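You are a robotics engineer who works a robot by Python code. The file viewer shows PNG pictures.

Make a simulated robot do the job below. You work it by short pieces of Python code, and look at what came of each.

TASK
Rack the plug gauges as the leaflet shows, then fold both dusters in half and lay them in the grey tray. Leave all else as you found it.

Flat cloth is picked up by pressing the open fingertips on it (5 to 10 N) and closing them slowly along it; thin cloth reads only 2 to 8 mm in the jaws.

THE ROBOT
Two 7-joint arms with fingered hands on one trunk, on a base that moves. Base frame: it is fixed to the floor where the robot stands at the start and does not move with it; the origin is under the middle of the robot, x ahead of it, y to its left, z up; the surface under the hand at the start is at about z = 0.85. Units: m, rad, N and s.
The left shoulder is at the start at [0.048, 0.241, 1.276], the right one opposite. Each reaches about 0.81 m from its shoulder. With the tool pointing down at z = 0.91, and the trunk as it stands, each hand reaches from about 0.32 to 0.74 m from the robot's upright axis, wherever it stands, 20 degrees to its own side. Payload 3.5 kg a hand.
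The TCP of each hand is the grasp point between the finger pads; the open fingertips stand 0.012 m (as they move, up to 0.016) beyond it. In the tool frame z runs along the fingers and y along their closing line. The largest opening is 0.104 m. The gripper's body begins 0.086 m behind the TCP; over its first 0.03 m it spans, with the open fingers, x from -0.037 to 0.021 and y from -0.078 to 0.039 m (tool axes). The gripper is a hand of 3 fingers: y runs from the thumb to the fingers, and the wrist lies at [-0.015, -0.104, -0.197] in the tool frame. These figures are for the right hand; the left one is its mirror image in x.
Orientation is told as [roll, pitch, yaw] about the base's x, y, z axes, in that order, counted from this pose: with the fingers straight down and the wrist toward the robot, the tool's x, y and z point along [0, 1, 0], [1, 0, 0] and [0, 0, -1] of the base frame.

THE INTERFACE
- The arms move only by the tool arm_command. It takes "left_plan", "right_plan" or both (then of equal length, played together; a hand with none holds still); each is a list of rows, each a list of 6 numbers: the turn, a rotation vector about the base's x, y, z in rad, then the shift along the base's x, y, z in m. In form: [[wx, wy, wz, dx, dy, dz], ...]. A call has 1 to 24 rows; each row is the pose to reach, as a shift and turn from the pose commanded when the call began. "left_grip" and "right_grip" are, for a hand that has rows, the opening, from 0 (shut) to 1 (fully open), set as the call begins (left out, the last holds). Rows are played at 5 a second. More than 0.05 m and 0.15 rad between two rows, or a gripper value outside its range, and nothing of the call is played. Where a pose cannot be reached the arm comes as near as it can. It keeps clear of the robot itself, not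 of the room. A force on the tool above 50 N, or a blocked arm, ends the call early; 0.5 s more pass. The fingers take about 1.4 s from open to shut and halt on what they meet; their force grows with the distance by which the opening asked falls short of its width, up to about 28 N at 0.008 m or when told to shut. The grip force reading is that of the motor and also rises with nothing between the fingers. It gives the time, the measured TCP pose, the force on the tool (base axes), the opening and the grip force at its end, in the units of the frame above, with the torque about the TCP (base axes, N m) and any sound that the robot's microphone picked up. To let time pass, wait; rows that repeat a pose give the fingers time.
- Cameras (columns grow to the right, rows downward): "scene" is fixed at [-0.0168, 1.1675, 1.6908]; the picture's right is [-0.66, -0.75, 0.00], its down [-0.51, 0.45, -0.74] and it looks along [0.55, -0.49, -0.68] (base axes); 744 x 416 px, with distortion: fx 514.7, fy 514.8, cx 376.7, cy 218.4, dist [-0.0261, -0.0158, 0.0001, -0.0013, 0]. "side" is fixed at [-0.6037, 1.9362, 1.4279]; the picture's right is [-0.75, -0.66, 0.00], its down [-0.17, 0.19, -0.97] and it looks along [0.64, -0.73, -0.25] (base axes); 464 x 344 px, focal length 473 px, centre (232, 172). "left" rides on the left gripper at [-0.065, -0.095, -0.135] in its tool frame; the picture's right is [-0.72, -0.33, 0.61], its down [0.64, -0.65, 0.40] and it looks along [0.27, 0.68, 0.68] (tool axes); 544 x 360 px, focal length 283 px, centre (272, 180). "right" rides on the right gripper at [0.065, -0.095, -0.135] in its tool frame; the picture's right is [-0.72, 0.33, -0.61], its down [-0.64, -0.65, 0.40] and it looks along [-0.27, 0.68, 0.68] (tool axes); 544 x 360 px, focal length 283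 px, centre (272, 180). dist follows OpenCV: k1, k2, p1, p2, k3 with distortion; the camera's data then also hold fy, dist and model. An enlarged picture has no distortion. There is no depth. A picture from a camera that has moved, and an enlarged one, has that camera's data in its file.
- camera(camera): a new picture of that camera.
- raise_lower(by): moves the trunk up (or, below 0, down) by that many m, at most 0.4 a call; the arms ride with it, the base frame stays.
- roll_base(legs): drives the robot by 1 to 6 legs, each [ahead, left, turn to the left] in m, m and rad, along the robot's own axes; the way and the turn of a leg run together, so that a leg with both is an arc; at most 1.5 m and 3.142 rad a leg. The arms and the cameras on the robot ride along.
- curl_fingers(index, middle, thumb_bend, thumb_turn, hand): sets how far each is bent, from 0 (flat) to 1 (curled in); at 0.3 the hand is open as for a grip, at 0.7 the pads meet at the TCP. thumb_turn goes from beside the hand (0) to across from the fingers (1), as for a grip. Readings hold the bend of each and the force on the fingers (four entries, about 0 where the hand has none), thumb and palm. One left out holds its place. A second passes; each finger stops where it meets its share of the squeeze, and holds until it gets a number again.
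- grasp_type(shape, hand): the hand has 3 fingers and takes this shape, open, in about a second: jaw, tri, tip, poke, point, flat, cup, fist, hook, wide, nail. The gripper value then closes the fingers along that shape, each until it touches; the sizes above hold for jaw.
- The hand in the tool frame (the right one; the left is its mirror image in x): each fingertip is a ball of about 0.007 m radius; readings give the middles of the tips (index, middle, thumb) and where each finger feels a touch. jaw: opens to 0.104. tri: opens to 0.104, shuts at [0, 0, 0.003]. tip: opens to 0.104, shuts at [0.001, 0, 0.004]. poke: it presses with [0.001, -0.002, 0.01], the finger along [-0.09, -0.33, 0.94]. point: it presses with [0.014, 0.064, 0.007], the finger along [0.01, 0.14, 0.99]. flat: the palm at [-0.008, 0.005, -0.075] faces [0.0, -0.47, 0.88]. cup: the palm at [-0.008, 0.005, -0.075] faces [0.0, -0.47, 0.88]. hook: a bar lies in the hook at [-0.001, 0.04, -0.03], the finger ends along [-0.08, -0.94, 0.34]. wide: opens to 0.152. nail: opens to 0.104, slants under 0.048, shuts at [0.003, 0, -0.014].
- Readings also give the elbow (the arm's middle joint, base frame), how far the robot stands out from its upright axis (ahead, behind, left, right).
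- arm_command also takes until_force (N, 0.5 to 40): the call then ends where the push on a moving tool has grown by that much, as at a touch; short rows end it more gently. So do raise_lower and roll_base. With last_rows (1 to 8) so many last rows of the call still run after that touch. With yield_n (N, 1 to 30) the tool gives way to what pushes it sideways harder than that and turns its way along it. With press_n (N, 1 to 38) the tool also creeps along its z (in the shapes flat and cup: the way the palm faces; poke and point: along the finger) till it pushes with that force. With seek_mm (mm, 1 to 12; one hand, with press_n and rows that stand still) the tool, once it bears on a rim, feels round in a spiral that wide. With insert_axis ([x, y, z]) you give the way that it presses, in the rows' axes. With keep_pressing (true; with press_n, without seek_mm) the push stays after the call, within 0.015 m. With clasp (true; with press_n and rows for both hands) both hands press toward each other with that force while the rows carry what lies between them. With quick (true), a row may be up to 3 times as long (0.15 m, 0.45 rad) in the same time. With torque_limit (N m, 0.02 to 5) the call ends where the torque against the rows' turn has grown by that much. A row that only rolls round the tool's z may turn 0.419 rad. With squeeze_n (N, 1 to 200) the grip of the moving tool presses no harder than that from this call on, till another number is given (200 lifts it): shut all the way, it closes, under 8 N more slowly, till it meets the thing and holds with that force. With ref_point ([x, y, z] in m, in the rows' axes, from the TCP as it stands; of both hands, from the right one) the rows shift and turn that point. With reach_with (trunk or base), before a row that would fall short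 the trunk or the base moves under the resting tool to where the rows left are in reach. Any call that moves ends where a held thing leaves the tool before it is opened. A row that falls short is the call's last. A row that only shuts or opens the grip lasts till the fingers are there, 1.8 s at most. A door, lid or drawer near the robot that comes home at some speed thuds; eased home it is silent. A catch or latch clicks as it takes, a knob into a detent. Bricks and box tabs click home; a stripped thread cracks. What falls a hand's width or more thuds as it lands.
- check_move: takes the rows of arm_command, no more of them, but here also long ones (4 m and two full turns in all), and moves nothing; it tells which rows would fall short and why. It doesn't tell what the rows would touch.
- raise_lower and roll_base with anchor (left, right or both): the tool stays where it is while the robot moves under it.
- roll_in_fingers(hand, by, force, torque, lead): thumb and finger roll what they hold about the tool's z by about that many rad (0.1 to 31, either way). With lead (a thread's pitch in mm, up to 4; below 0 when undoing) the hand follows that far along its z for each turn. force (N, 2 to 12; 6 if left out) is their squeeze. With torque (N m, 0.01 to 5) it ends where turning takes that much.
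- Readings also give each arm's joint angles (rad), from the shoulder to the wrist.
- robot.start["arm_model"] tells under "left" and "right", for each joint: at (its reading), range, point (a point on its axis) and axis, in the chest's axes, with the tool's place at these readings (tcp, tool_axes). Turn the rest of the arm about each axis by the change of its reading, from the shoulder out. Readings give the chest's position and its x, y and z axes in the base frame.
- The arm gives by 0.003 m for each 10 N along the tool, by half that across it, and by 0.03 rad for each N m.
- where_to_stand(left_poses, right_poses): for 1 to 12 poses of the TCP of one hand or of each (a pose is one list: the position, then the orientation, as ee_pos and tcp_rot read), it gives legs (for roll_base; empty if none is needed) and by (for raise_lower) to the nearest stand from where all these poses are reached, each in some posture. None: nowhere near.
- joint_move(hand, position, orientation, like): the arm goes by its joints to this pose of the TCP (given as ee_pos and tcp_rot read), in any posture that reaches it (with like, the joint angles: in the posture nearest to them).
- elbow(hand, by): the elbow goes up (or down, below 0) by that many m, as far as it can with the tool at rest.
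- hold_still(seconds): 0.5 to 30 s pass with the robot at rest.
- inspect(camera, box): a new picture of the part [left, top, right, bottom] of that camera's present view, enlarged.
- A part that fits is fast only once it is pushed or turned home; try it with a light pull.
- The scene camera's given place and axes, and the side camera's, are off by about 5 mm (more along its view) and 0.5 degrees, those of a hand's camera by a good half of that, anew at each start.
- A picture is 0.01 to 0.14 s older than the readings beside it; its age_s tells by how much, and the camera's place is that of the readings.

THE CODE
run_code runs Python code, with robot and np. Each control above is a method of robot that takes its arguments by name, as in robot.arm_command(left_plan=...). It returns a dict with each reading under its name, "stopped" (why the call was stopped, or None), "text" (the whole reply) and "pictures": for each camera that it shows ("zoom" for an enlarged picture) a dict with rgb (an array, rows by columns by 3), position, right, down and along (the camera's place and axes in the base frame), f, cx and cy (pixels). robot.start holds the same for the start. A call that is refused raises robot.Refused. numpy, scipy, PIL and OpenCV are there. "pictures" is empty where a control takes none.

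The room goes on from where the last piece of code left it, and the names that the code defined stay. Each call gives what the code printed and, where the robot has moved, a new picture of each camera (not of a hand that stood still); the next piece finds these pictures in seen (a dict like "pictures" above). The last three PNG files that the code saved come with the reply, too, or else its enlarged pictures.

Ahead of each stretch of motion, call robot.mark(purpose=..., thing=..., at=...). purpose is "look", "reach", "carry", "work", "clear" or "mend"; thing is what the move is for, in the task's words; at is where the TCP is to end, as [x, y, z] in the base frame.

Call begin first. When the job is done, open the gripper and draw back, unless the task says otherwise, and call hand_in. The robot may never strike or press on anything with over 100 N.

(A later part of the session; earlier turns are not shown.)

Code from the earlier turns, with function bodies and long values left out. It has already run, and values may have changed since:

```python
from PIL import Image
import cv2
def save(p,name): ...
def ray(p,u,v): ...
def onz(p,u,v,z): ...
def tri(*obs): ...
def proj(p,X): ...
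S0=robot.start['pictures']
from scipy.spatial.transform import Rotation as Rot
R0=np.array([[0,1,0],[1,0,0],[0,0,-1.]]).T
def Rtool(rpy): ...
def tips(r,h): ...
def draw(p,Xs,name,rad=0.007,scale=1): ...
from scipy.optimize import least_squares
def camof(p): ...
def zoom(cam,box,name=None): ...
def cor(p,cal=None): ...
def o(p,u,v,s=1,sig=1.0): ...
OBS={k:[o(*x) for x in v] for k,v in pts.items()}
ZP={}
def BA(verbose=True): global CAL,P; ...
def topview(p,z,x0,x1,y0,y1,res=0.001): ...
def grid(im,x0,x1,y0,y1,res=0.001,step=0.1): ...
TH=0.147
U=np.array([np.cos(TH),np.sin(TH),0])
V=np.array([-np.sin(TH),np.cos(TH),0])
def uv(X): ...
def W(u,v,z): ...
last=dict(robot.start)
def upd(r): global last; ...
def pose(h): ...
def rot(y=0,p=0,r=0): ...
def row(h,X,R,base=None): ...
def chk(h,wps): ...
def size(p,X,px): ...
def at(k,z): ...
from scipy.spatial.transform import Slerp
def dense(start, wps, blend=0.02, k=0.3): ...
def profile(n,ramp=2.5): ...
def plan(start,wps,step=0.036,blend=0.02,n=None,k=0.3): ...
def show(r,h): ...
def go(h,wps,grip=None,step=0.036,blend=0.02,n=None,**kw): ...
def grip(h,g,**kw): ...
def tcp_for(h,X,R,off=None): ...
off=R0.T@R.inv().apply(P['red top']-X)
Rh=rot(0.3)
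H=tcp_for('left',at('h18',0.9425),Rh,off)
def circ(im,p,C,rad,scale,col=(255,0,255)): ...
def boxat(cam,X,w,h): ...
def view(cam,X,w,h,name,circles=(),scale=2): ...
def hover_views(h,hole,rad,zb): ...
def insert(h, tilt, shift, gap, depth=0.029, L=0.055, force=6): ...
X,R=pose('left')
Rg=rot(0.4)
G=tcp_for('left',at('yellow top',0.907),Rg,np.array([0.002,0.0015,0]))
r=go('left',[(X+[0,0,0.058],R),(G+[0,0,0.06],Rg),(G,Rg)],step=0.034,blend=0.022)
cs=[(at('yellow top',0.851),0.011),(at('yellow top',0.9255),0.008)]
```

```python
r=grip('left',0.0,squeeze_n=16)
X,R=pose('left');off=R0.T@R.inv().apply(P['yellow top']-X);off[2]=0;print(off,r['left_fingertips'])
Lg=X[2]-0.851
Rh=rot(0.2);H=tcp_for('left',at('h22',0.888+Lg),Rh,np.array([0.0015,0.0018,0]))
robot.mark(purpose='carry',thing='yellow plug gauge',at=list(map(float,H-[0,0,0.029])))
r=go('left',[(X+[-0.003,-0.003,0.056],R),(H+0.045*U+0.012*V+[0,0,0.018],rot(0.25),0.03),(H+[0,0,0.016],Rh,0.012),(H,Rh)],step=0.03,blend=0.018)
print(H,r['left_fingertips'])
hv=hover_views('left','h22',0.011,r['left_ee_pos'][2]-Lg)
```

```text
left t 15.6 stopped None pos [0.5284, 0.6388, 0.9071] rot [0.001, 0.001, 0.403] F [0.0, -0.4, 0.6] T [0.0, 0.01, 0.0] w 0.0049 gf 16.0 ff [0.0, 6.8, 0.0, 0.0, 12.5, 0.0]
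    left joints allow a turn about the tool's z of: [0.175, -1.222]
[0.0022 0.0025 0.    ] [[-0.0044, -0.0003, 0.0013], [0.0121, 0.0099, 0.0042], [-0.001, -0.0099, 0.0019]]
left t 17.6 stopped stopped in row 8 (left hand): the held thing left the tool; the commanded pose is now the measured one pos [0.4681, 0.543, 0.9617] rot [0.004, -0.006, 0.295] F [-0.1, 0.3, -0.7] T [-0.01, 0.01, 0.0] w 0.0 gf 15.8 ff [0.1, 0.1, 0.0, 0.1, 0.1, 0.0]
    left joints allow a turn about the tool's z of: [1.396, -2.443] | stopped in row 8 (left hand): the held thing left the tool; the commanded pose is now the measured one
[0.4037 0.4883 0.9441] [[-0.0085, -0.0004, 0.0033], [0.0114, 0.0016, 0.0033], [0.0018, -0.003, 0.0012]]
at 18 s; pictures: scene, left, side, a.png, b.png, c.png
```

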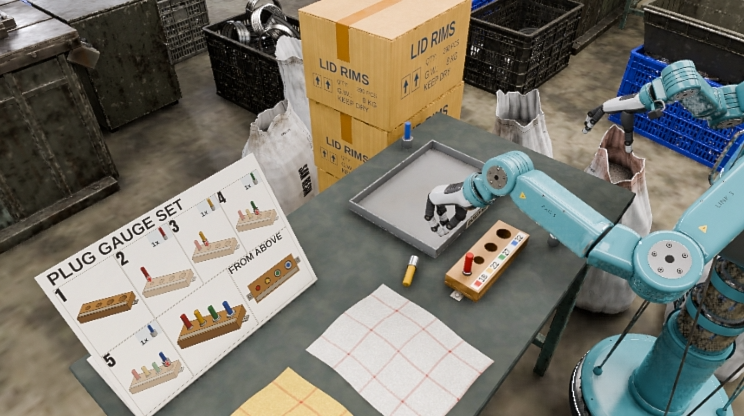

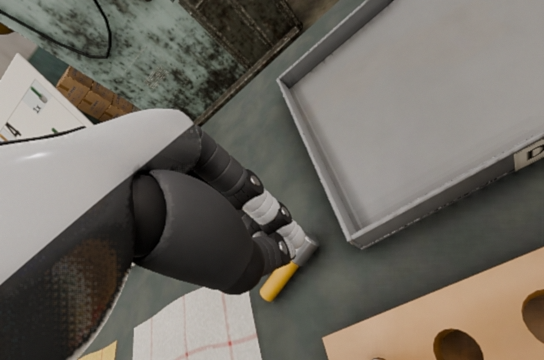

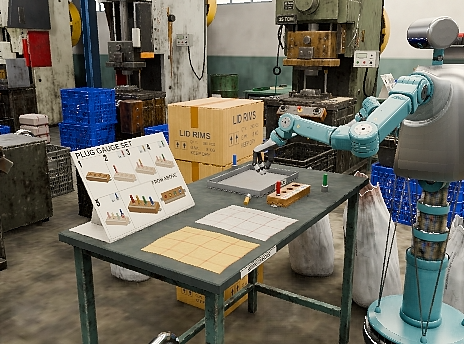

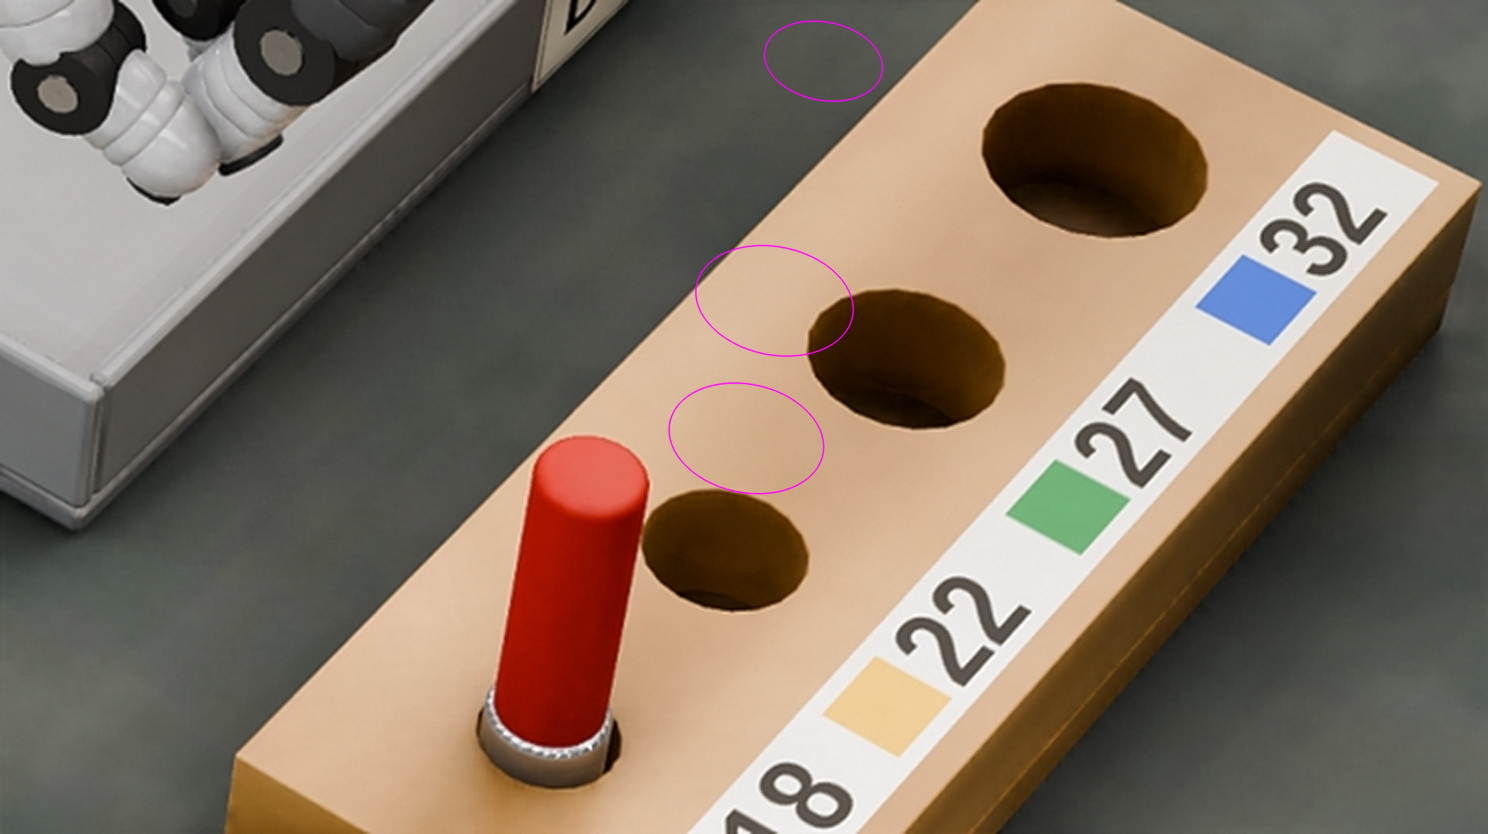

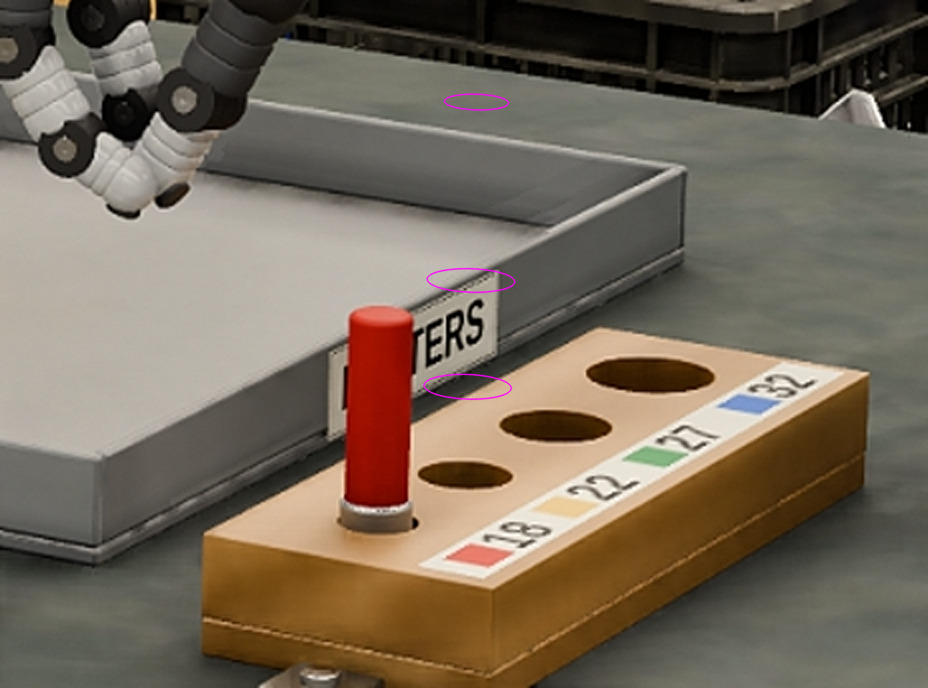

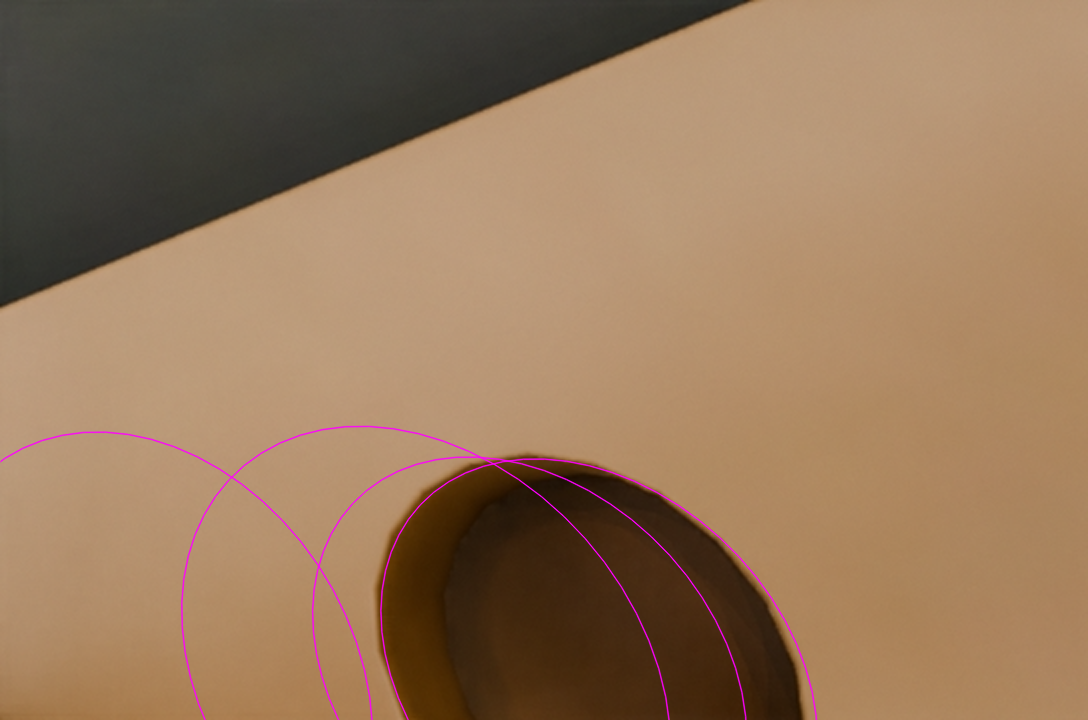

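```python
Xy=onz(cor(S0['scene']),411,270,0.862);print(Xy)
ya=view('scene',Xy,100,56,'a.png');yb=view('side',Xy,60,45,'b.png');yc=view('left',Xy,150,100,'c.png')
```

```text
[0.4939 0.6065 0.862 ]
at 18 s; pictures: a.png, b.png, c.png
```

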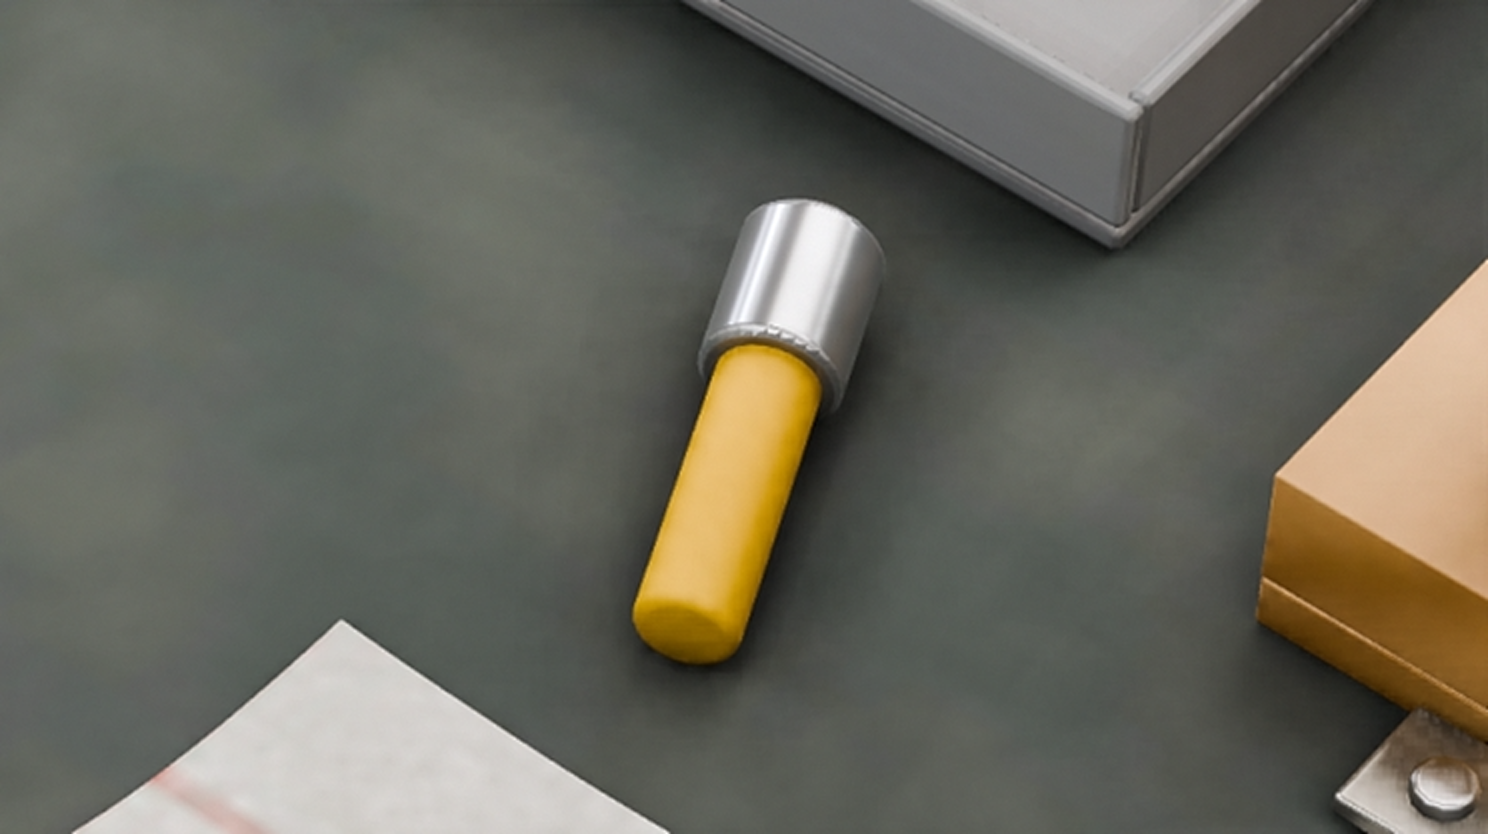

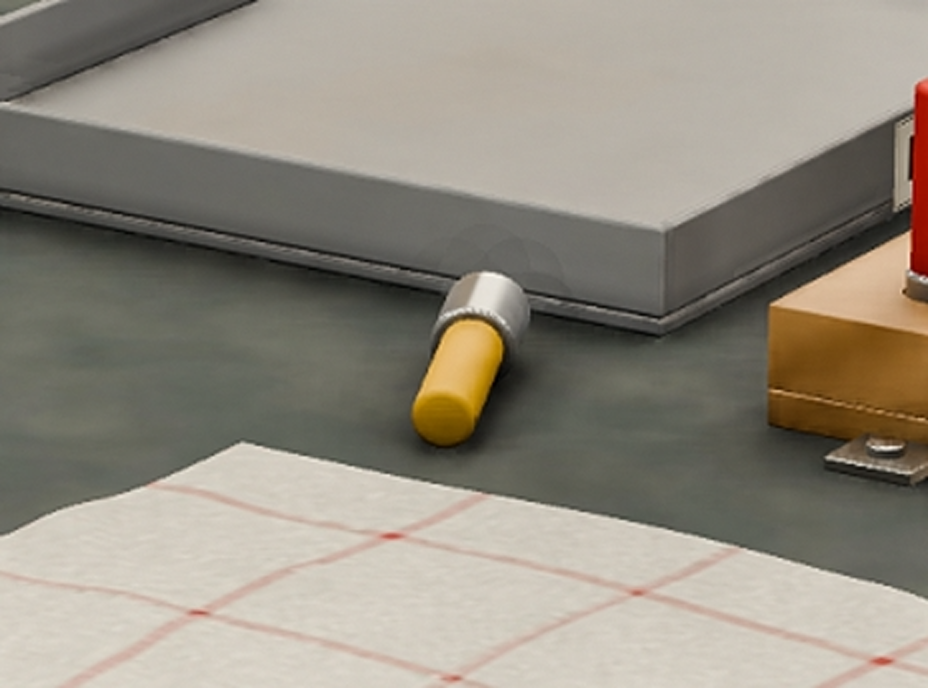

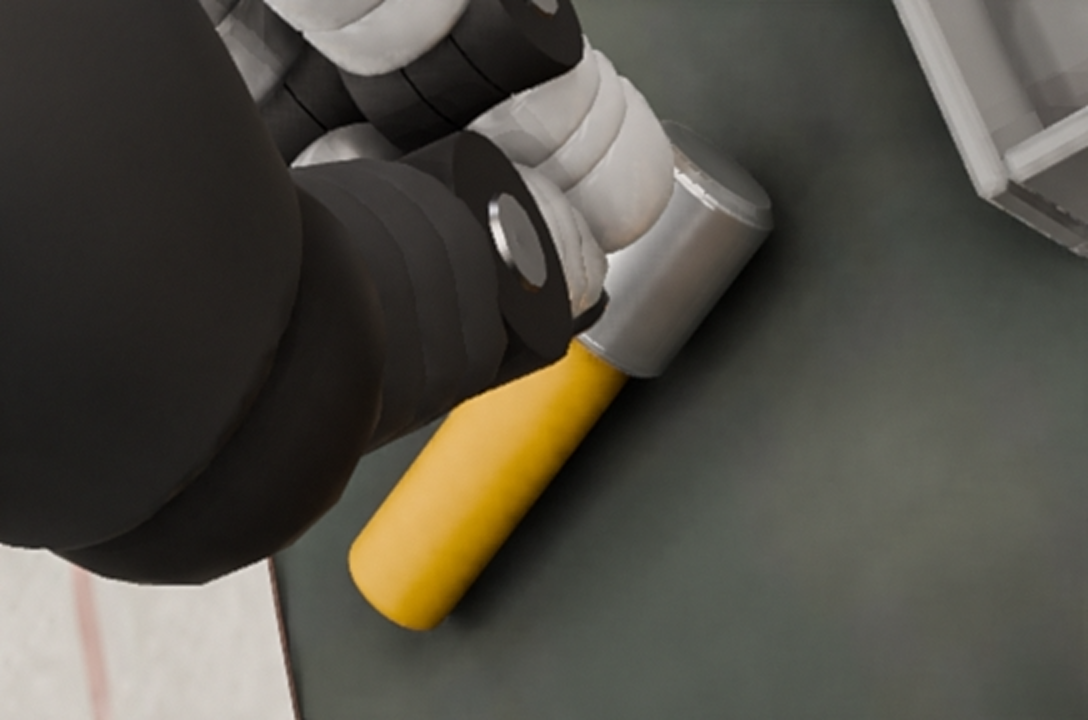

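```python
E,e=tri((cor(ya),686/2,628/2),(cor(yb),443/2,416/2));print(E,e)
N,e=tri((cor(ya),768/2,378/2),(cor(yb),476/2,342/2));print(N,e)
print(onz(cor(yc),392/2,584/2,E[2]),onz(cor(yc),715/2,178/2,0.862),onz(cor(ya),813/2,256/2,0.862))
ax=(N-E)/np.linalg.norm(N-E);print(ax,np.arctan2(ax[1],ax[0]),np.linalg.norm(N-E))
AM=robot.start['arm_model']
def fk(h,q,all_=False):
    m=AM[h];R=np.eye(3);t=np.zeros(3);pts_=[]
    for i in range(7):
        p=np.array(m['point'][i]);a=np.array(m['axis'][i]);a=a/np.linalg.norm(a)
        pts_.append(R@p+t)
        Ri=Rot.from_rotvec(a*(q[i]-m['at'][i])).as_matrix();t=t+R@(p-Ri@p);R=R@Ri
    X=R@np.array(m['tcp'])+t;T=R@np.array(m['tool_axes']).T
    return (X,T,np.array(pts_)) if all_ else (X,T)
def chest(r=None):
    r=r or last;return np.array(r['chest position']),np.array(r['chest axes']).T
c,C=chest();X,T=fk('left',last['left_joint angles']);print(c+C@X,last['left_ee_pos'],np.abs(C@T-Rtool(last['left_tcp_rot'])).max(),last['left_joint angles'])
def ik(h,X,R,q0,ch=None,reg=0.002):
    c,C=ch or chest();Xc=C.T@(np.array(X)-c);Tc=C.T@R.as_matrix()@R0;lo,hi=np.array(AM[h]['range']).T;lo=lo+.03;hi=hi-.03
    q0=np.clip(q0,lo+1e-4,hi-1e-4)
    def f(q):
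        x,t=fk(h,q);return np.r_[x-Xc,0.2*Rot.from_matrix(t@Tc.T).as_rotvec(),reg*(q-q0)]
    s=least_squares(f,q0,bounds=(lo,hi),max_nfev=60);return s.x,np.linalg.norm(s.fun[:6])
```

```text
[0.4738 0.6405 0.859 ] [7.809611699581712e-05, 7.809611699588139e-05]
[0.4969 0.6008 0.8635] [0.0004992682843485098, 0.0004992682843486675]
[0.4736 0.639  0.859 ] [0.5104 0.5768 0.862 ] [0.5112 0.5779 0.862 ]
[ 0.5004 -0.8602  0.0978] -1.0439396556803804 0.04614934503419425
[0.4684 0.5419 0.9617] [0.4681, 0.543, 0.9617] 0.0027316422491292136 [0.129, 1.059, 0.075, 1.632, 0.852, -1.098, 0.346]
at 18 s; pictures: none, as the robot has not moved
```

```python
Ey=np.array([0.4737,0.640,0.859]);Fy=np.array([0.5108,0.5773,0.8635]);ay=(Fy-Ey)/np.linalg.norm(Fy-Ey)
psi=np.arctan2(ay[1],ay[0])+np.pi/2;alpha=0.33
Rpick=rot(psi,0,-alpha)
a_tool=Rpick.inv().apply(ay);rho=np.arctan2(-a_tool[1],-a_tool[2])
print(psi,a_tool,rho,rot(0,0,rho).apply(a_tool))
Gp=Ey+0.021*ay;Gp[2]=0.8645
def chest_at(u,v,hd,dz=0):
    Rz=Rot.from_euler('z',TH+hd).as_matrix();return W(u,v,0)+Rz@np.array([0.03,0,1.2792+dz]),Rz@Rot.from_euler('y',0.077).as_matrix()
def lim(h,q):
    lo,hi=np.array(AM[h]['range']).T;return np.minimum(q-lo,hi-q)
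def seq(h,poses,ch,q0,n=6):
    q=np.array(q0);X,T=fk(h,q);X=ch[0]+ch[1]@X;R=Rot.from_matrix(ch[1]@T@R0.T);out=[]
    for X1,R1 in poses:
        sl=Slerp([0,1],Rot.concatenate([R,R1]));worst=0
        for t in np.linspace(0,1,n+1)[1:]:
            q,e=ik(h,X+(X1-X)*t,sl(t),q,ch);worst=max(worst,e)
        X,R=X1,R1;out.append((worst,q.copy(),ch[0]+ch[1]@fk(h,q,True)[2][3]))
    return out
for st_ in [(0.03,0.5,0,0),(0.1,0.5,0,0),(0.12,0.45,0,-0.05),(0.1,0.45,0.3,0),(0.12,0.4,0.4,0),(0.12,0.5,0.2,-0.1)]:
    ch=chest_at(*st_);hd=TH+st_[2]
    ps=[(Gp+[0,0,.08],Rpick),(Gp,Rpick),(at('h22',0.97),rot(TH-0.3,0,rho)),(at('h22',0.913),rot(TH-0.3,0,rho)),(at('green top',0.98),rot(TH+.3)),(at('green top',0.907),rot(TH+.3)),(at('h27',0.915),rot(TH+.3)),(at('blue top',0.96),rot(TH)),(at('blue top',0.907),rot(TH)),(at('h32',0.95),rot(TH+.2))]
    res=seq('right',ps,ch,last['right_joint angles'],4);print(st_,[round(r[0],3) for r in res]);print('    ',res[1][1].round(2),res[3][1].round(2),uv(res[3][2]))
def pl(X,R): return [float(a) for a in np.r_[X,R.as_euler('xyz')]]
print(robot.where_to_stand(right_poses=[pl(*p) for p in ps])['text'])
print(robot.where_to_stand(right_poses=[pl(*p) for p in ps[:7]])['text'])
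```

```text
0.5342990493886264 [ 0.     -0.9642 -0.2651] 1.302485355503388 [ 0.  0. -1.]
(0.03, 0.5, 0, 0) [np.float64(0.0), np.float64(0.0), np.float64(0.0), np.float64(0.0), np.float64(0.004), np.float64(0.0), np.float64(0.0), np.float64(0.108), np.float64(0.12), np.float64(0.185)]
     [ 0.92 -0.09 -1.25  1.11  0.09 -1.25  0.71] [-0.    0.51 -0.55  1.81  0.43 -0.11  1.36] [0.0834 0.1245 1.0064]
(0.1, 0.5, 0, 0) [np.float64(0.0), np.float64(0.0), np.float64(0.0), np.float64(0.0), np.float64(0.047), np.float64(0.04), np.float64(0.007), np.float64(0.053), np.float64(0.064), np.float64(0.23)]
     [ 0.83  0.   -1.33  1.43  0.03 -1.45  0.82] [-0.24  0.53 -0.5   1.98  0.08 -0.08  1.61] [0.0898 0.1187 1.0162]
(0.12, 0.45, 0, -0.05) [np.float64(0.0), np.float64(0.0), np.float64(0.0), np.float64(0.0), np.float64(0.084), np.float64(0.081), np.float64(0.05), np.float64(0.025), np.float64(0.032), np.float64(0.01)]
     [ 0.89 -0.14 -1.33  1.43  0.06 -1.6   0.83] [-0.27  0.44 -0.56  2.18 -0.12 -0.31  1.69] [0.097  0.0959 0.9564]
(0.1, 0.45, 0.3, 0) [np.float64(0.0), np.float64(0.0), np.float64(0.0), np.float64(0.0), np.float64(0.089), np.float64(0.08), np.float64(0.046), np.float64(0.0), np.float64(0.008), np.float64(0.271)]
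     [ 0.77  0.16 -1.23  1.56 -0.01 -1.61  0.96] [-0.57  0.29 -0.22  2.08 -0.57 -0.04  2.08] [0.0973 0.1134 1.0281]
(0.12, 0.4, 0.4, 0) [np.float64(0.0), np.float64(0.0), np.float64(0.0), np.float64(0.0), np.float64(0.111), np.float64(0.099), np.float64(0.059), np.float64(0.0), np.float64(0.0), np.float64(0.045)]
     [ 0.77  0.11 -1.23  1.52 -0.03 -1.68  1.03] [-0.51  0.44 -0.51  2.1  -1.43 -0.44  2.97] [0.1822 0.0385 1.0319]
(0.12, 0.5, 0.2, -0.1) [np.float64(0.0), np.float64(0.0), np.float64(0.036), np.float64(0.024), np.float64(0.092), np.float64(0.091), np.float64(0.086), np.float64(0.0), np.float64(0.0), np.float64(0.059)]
     [ 1.11  0.27 -1.42  1.9   0.35 -1.82  1.1 ] [-0.38  1.03 -0.59  2.47 -0.99 -0.62  2.92] [0.2134 0.0184 1.0153]
legs: None
by: None
legs: [[0.0, 0.6, 0.0]]
by: 0.0
at 18 s; pictures: scene, side
```

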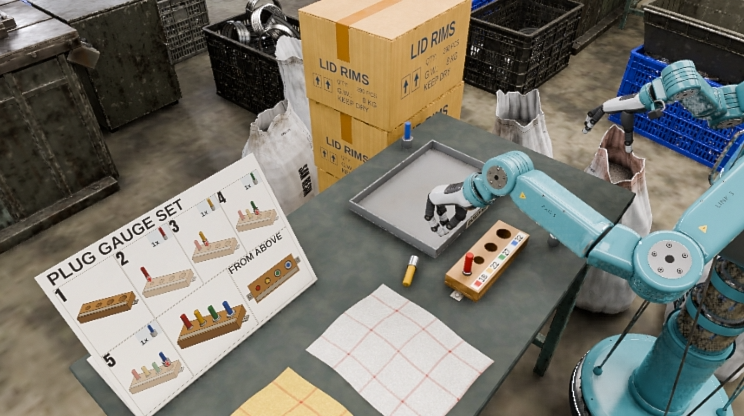

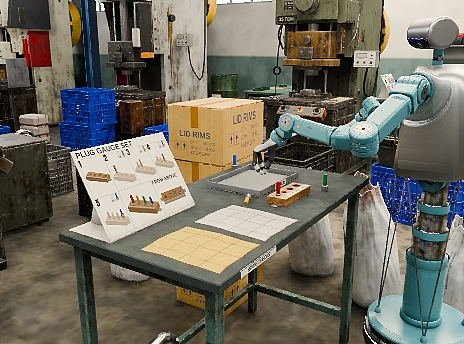

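```python
robot.mark(purpose='mend',thing='yellow plug gauge',at=list(map(float,Gp)))
r=upd(robot.roll_base(legs=[[-0.018,0.51,0.15]]));show(r,'right');show(r,'left');print(r['robot x, y, heading'],uv(np.r_[r['robot x, y, heading'][:2],0]),r['chest position'])
```

```text
right t 21.0 stopped None pos [0.349, 0.5782, 0.9765] rot [0.0, 0.002, 0.151] F [-0.5, -0.5, 0.3] T [0.0, 0.02, 0.0] w 0.1033 gf 0.0 ff [0.0, 0.0, 0.0, 0.0, 0.0, 0.0]
left t 21.0 stopped None pos [0.3247, 1.119, 0.9626] rot [0.003, -0.006, 0.444] F [-0.2, 0.5, 0.5] T [0.04, 0.04, 0.0] w 0.0 gf 16.2 ff [0.1, 0.0, 0.0, 0.0, 0.0, 0.0]
[-0.06, 0.5123, 0.153] [0.0157 0.5156 0.    ] [-0.029, 0.5172, 1.2781]
at 21 s; pictures: scene, right, left, side
```

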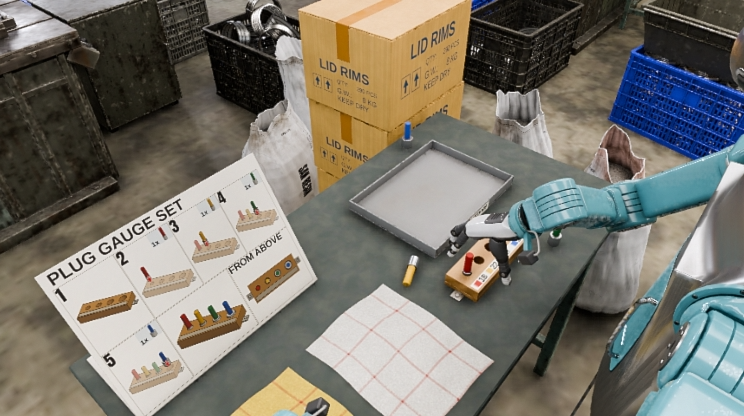

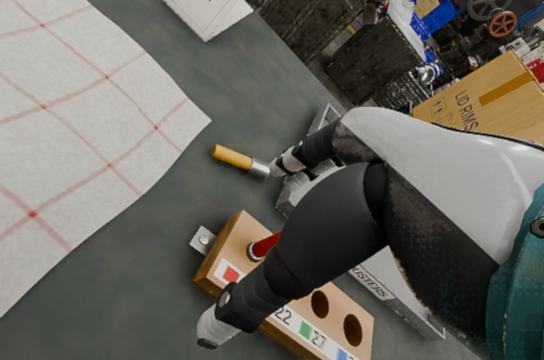

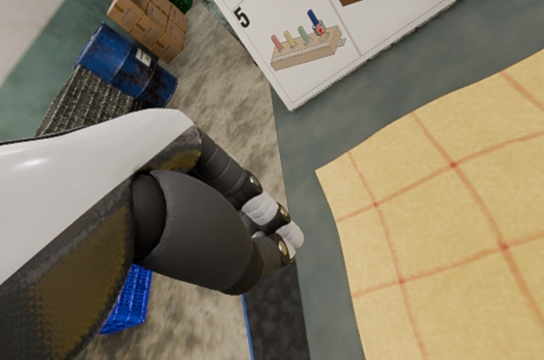

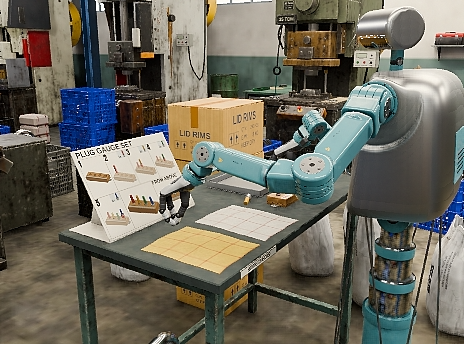

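```python
zr2=zoom('right',[130,90,400,360]);draw(cor(zr2),[P['w FR'],P['c3'],P['c4'],P['bolt'],P['h27'],P['h32'],Ey,P['w11'],P['tray NLb']],'a.png',rad=0.001,scale=2)
zr3=zoom('right',[0,0,300,240]);draw(cor(zr3),[P['w FR'],P['w11'],P['w22'],P['w13'],P['w31'],P['leaf R'],Ey],'b.png',rad=0.001,scale=2)
for yw in (0,-0.3,-0.5):
    print(chk('right',[(Gp+[0,0,.08],Rpick),(Gp,Rpick),(Gp+[0,0,.08],Rpick),(at('h22',0.97)+0.05*U,rot(TH+yw,0,rho)),(at('h22',0.95),rot(TH+yw,0,rho)),(at('h22',0.913),rot(TH+yw,0,rho))]))
print(chk('right',[(at('green top',0.98),rot(TH+.2)),(at('green top',0.907),rot(TH+.2)),(at('green top',0.96),rot(TH+.2)),(at('h27',0.96),rot(TH+.2)),(at('h27',0.915),rot(TH+.2))]))
```

```text
every row is in reach
right fingertips at the last pose, as now bent (base frame): [[0.461, 0.503, 0.918], [0.462, 0.5, 0.901], [0.345, 0.484, 0.913]]
every row is in reach
right fingertips at the last pose, as now bent (base frame): [[0.462, 0.486, 0.918], [0.462, 0.482, 0.901], [0.346, 0.501, 0.913]]
every row is in reach
right fingertips at the last pose, as now bent (base frame): [[0.46, 0.474, 0.918], [0.46, 0.471, 0.901], [0.349, 0.513, 0.913]]
every row is in reach
right fingertips at the last pose, as now bent (base frame): [[0.464, 0.465, 0.912], [0.471, 0.449, 0.911], [0.356, 0.419, 0.913]]
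at 21 s; pictures: scene, side, a.png, b.png
```

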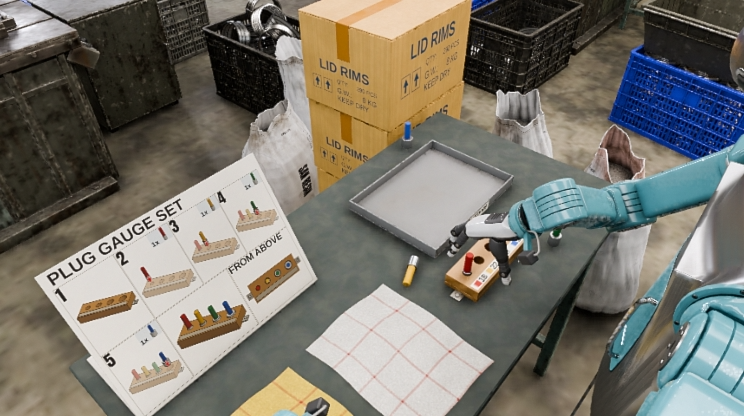

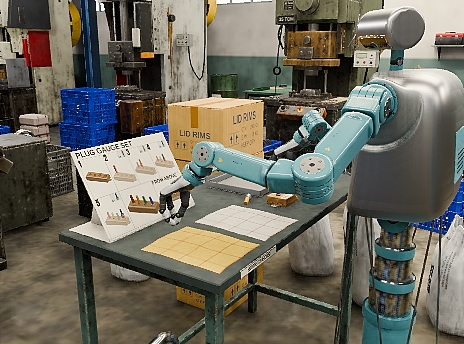

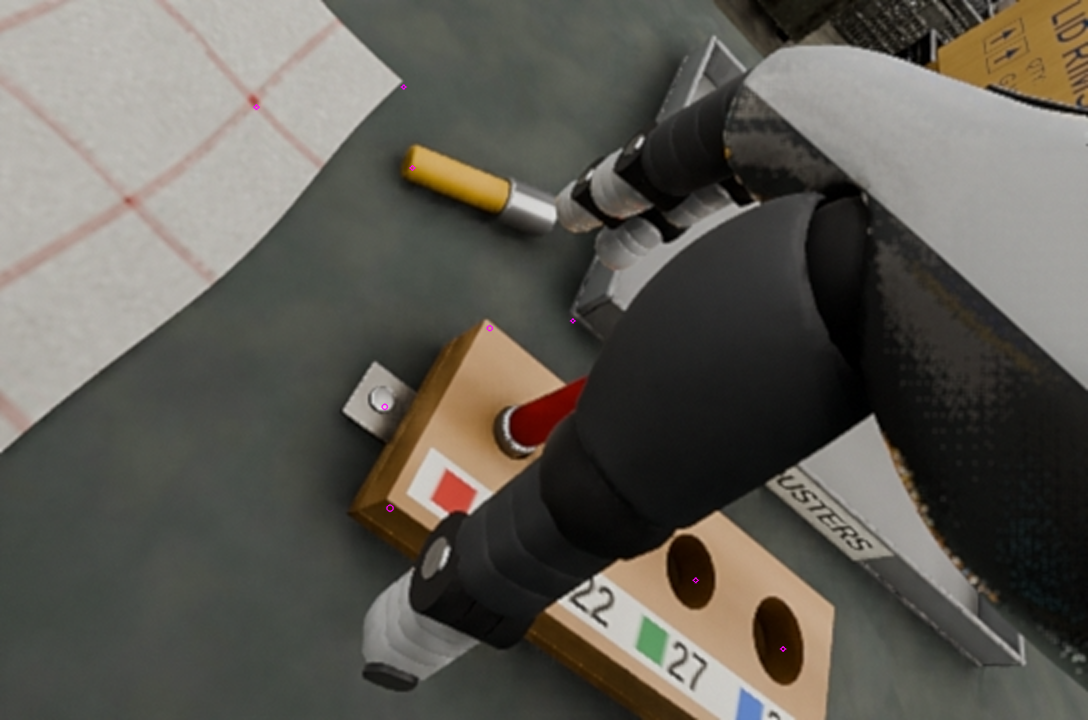

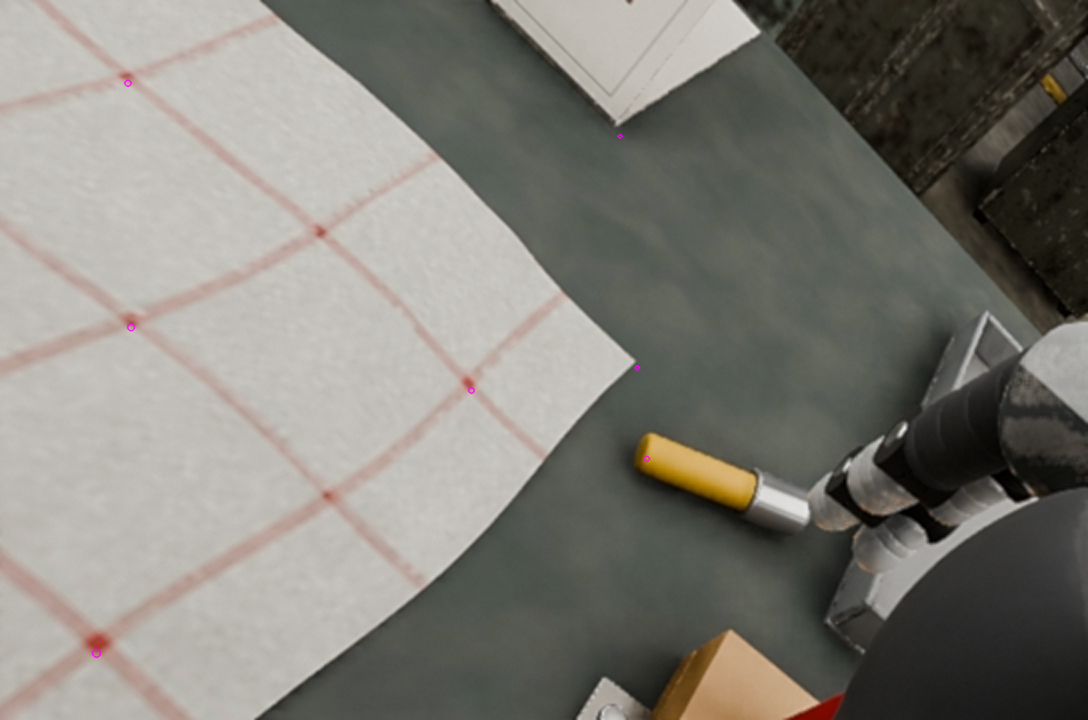

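```python
for n,u,v in [('w FR',636,362),('w11',469,383),('w22',130,319),('w13',97,643),('w31',126,77),('leaf R',618,126)]: OBS[n].append(o(zr3,u,v,2,0.8))
for n,u,v in [('c3',486,320),('bolt',382,398),('h27',691,571),('h32',778,640),('tray NLb',571,315),('tray FL',714,36),('c far',834,607)]: OBS[n].append(o(zr2,u,v,2,0.8))
ZP['table']=(0.8505,0.001)
BA()
T2=tips(last,'right');zs8=zoom('scene',[430,205,550,295]);draw(cor(zs8),T2,'a.png',scale=2)
zr4=zoom('right',[180,110,400,360]);draw(cor(zr4),T2,'b.png',scale=2)
```

```text
cost 23.633346538688695 265 120
{'scene': array([ 0.0023,  0.008 ,  0.0019, -0.0007, -0.0088,  0.0008]), 'side': array([-0.0052, -0.0029, -0.001 , -0.0037, -0.0004, -0.007 ]), 'left': array([ 0.0065,  0.0006,  0.0002, -0.0021,  0.    ,  0.0109]), 'right': array([ 0.0005,  0.0033,  0.0012,  0.0033,  0.0017, -0.0027])}
red top [0.3287 0.4005 0.9253] [0.4 0.5 0.5] [0.3, 0.7, 0.6, 1.6]
green top [0.3409 0.2927 0.9257] [0.5 0.5 0.6] [0.6, 0.2, 0.5, 0.5]
h32 [0.4208 0.3834 0.8818] [0.5 0.5 0.6] [0.2, 0.2, 0.9, 0.3, 0.2]
h27 [0.4128 0.439  0.8819] [0.6 0.6 0.6] [0.2, 0.3, 0.1, 0.2]
h22 [0.4055 0.4901 0.8821] [0.9 1.1 0.9] [0.0, 0.1]
h18 [0.3987 0.5369 0.8823] [0.9 1.1 0.9] [0.2, 0.2]
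c far [0.4569 0.3547 0.8823] [0.6 0.6 0.6] [0.6, 0.7, 0.5, 0.7, 0.4]
c near [0.3781 0.3435 0.8822] [0.5 0.5 0.6] [0.7, 0.4, 0.6]
bolt [0.3843 0.5798 0.8568] [0.9 0.9 1. ] [0.2, 0.5, 0.1]
c3 [0.4255 0.5728 0.8823] [0.9 0.9 0.8] [0.3, 0.1, 0.2]
c4 [0.3467 0.562  0.8822] [0.8 1.  0.9] [0.2, 0.3]
c4b [0.347  0.5611 0.8508] [0.8 1.1 0.9] [0.3, 0.4]
blue top [0.8517 0.2703 0.9255] [1.9 1.8 1. ] [0.5, 1.3, 0.1]
yellow top [0.5308 0.6416 0.9262] [1.3 1.3 1. ] [0.4, 0.5]
tray FR [0.794  0.2275 0.8803] [1.9 1.6 1.1] [0.4, 0.3, 0.8]
tray NR [0.5378 0.1907 0.8804] [1.  1.1 1. ] [0.4, 0.8, 0.9, 1.0]
tray NRb [0.5398 0.1888 0.8511] [1.  1.  0.9] [3.3, 1.0, 0.5, 0.1]
tray FL [0.7458 0.5717 0.88  ] [2.1 1.4 1.2] [0.3, 0.3, 0.2]
tray NL [0.4886 0.5336 0.88  ] [1.4 1.6 1.3] [0.1, 0.5]
tray NLb [0.4902 0.534  0.851 ] [1.2 1.1 1.1] [0.7, 1.3, 0.2]
tab FR [0.9187 0.0606 0.8501] [2.  1.6 1. ] [0.4, 0.1, 0.8]
w FR [0.513  0.6719 0.8514] [1.4 1.  1.4] [0.4, 0.2, 0.2]
w FL [0.4888 0.8932 0.8523] [1.9 1.6 2.2] [0.2, 0.3]
w NR [0.2334 0.644  0.8518] [1.1 1.7 2.1] [0.1, 0.1]
y FR [0.4805 0.9383 0.8519] [1.9 1.6 2.1] [0.0, 0.0]
w11 [0.4415 0.6994 0.8515] [1.2 1.  1.3] [0.2, 0.4, 0.0]
w22 [0.3696 0.7632 0.8516] [1.  1.  1.2] [0.1, 0.1, 0.0]
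w33 [0.2904 0.8281 0.8514] [1.3 1.5 2. ] [0.1, 0.2]
w13 [0.3036 0.6902 0.8515] [0.9 0.9 1.3] [0.1, 0.1, 0.1]
w31 [0.4273 0.8375 0.8517] [1.2 1.1 1.2] [0.7, 0.9, 0.1]
y11 [0.4084 0.9618 0.851 ] [1.6 1.6 2. ] [0.2, 0.3]
leaf R [0.6148 0.77   0.8526] [1.7 1.2 1.4] [0.3, 1.0, 0.5]
[array([-1.2, -5.3]), array([-1.6, -0.2]), array([-3.3,  0.7]), array([1.8, 0.2]), array([ 1.1, -0.4]), array([-0.5, -2.7]), array([0., 0.]), array([-1.8, -1.1]), array([-0.1,  0.8]), array([0. , 1.3]), array([1.6, 0.3]), array([-0.8, -0.4]), array([-0.3,  1.6]), array([ 2.5, -0.9]), array([-0.4,  0.5]), array([ 0.4, -0.9])]
at 21 s; pictures: a.png, b.png
```

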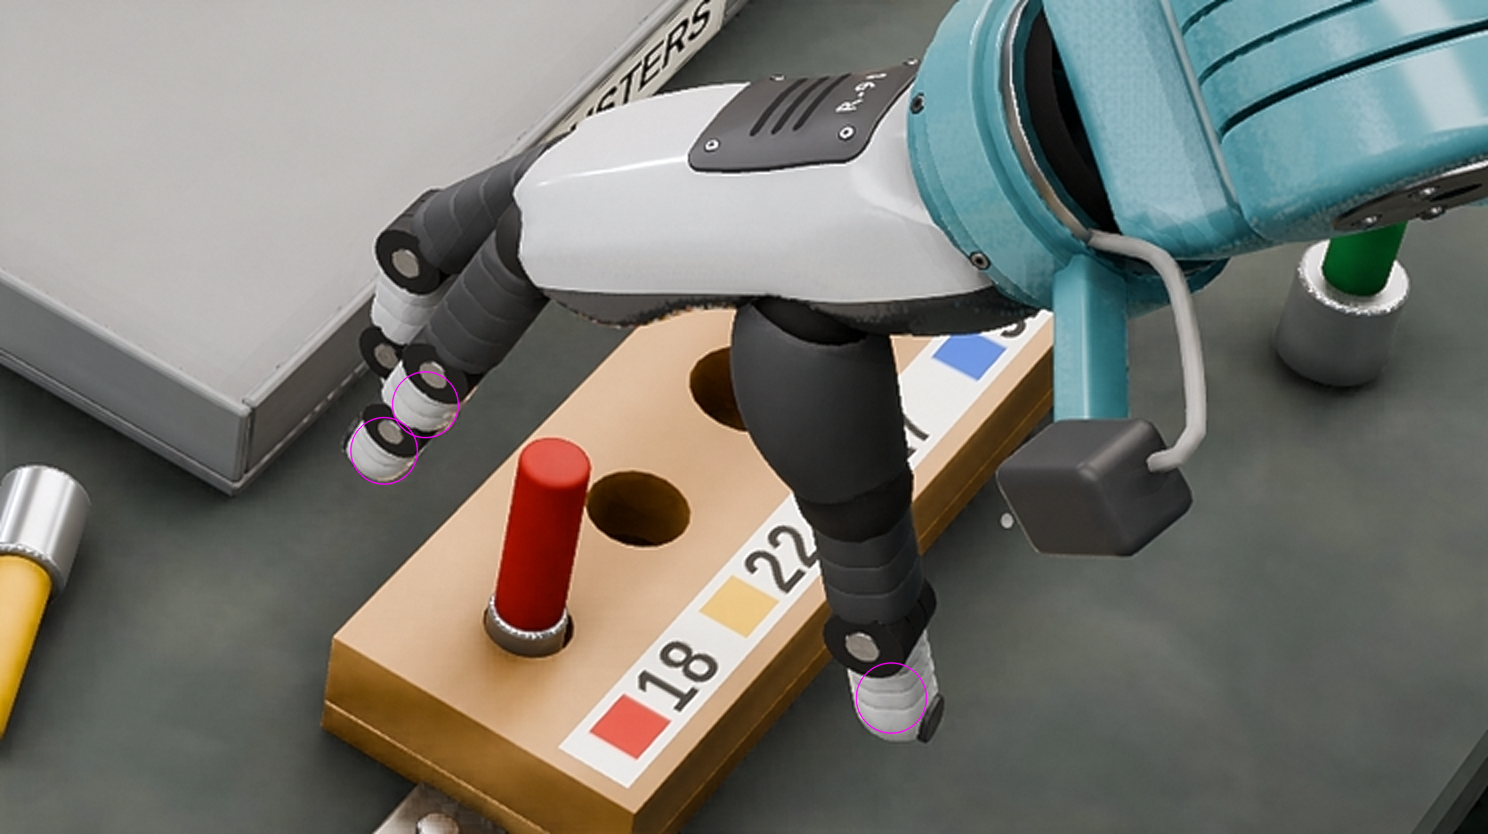

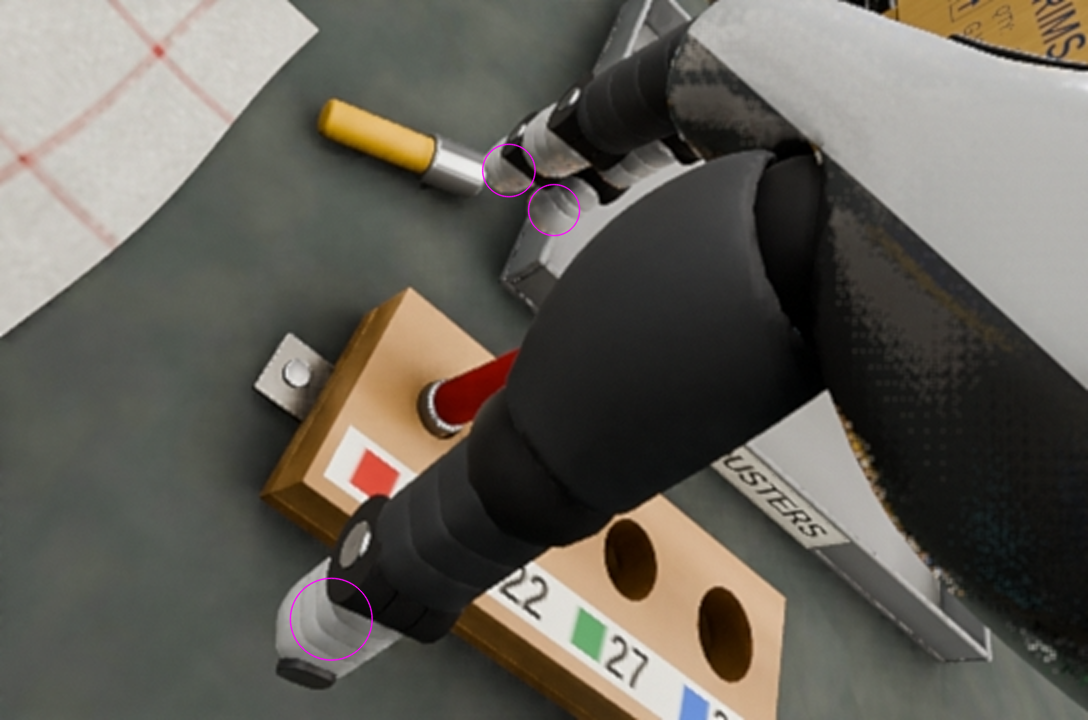

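```python
E,e=tri((cor(ya),686/2,628/2),(cor(yb),443/2,416/2));print(E,e)
F1=onz(cor(yc),715/2,178/2,0.8635);F2=onz(cor(ya),813/2,256/2,0.8635);print(F1,F2)
Ey=np.r_[E[:2],0.859];Fy=(F1+F2)/2;ay=(Fy-Ey)/np.linalg.norm(Fy-Ey);psi=np.arctan2(ay[1],ay[0])+np.pi/2
Rpick=rot(psi,0,-alpha);Gp=Ey+0.021*ay;Gp[2]=0.8645;print(Gp,psi)
X,R=pose('right')
robot.mark(purpose='mend',thing='yellow plug gauge',at=list(map(float,Gp)))
r=go('right',[(np.r_[Gp[:2]+[-0.02,0.005],0.965],rot(psi-0.05,0,-alpha*.8),0.05),(Gp+[0,0,0.04],Rpick),(Gp+[0,0,0.009],Rpick)],grip=0.38,step=0.03)
X,R=pose('right')
r=go('right',[(Gp-[0,0,0.003],Rpick)],n=5,until_force=2)
print(tips(r,'right'))
ya2=view('scene',Gp,100,56,'a.png');yc2=view('right',Gp,150,100,'c.png')
```

```text
[0.4745 0.6406 0.859 ] [6.680906567778114e-05, 6.68090656775358e-05]
[0.5098 0.576  0.8635] [0.511  0.5789 0.8635]
[0.4849 0.6224 0.8645] 0.5164268178444869
right t 23.4 stopped None pos [0.4841, 0.6222, 0.8731] rot [-0.329, -0.001, 0.513] F [0.5, 0.9, 0.6] T [-0.01, 0.02, -0.03] w 0.04 gf 0.1 ff [0.1, 0.0, 0.1, 0.0, 0.1, 0.0]
    right joints allow a turn about the tool's z of: [0.698, -1.222]
right t 25.1 stopped stopped in row 5 (right hand): the force on the tool changed by as much as was asked; the commanded pose now lies on the row's line, as far along as the tool got pos [0.4844, 0.624, 0.8646] rot [-0.328, -0.004, 0.521] F [0.7, -0.4, 0.7] T [0.01, 0.01, -0.05] w 0.0402 gf 0.1 ff [1.2, 0.1, 0.1, 0.1, 0.0, 0.1]
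    right joints allow a turn about the tool's z of: [0.698, -1.222] | stopped in row 5 (right hand): the force on the tool changed by as much as was asked; the commanded pose now lies on the row's line, as far along as the tool got
[[0.5044 0.6409 0.859 ]
 [0.5132 0.6273 0.8641]
 [0.4605 0.61   0.8617]]
at 25 s; pictures: scene, right, side, a.png, c.png
```

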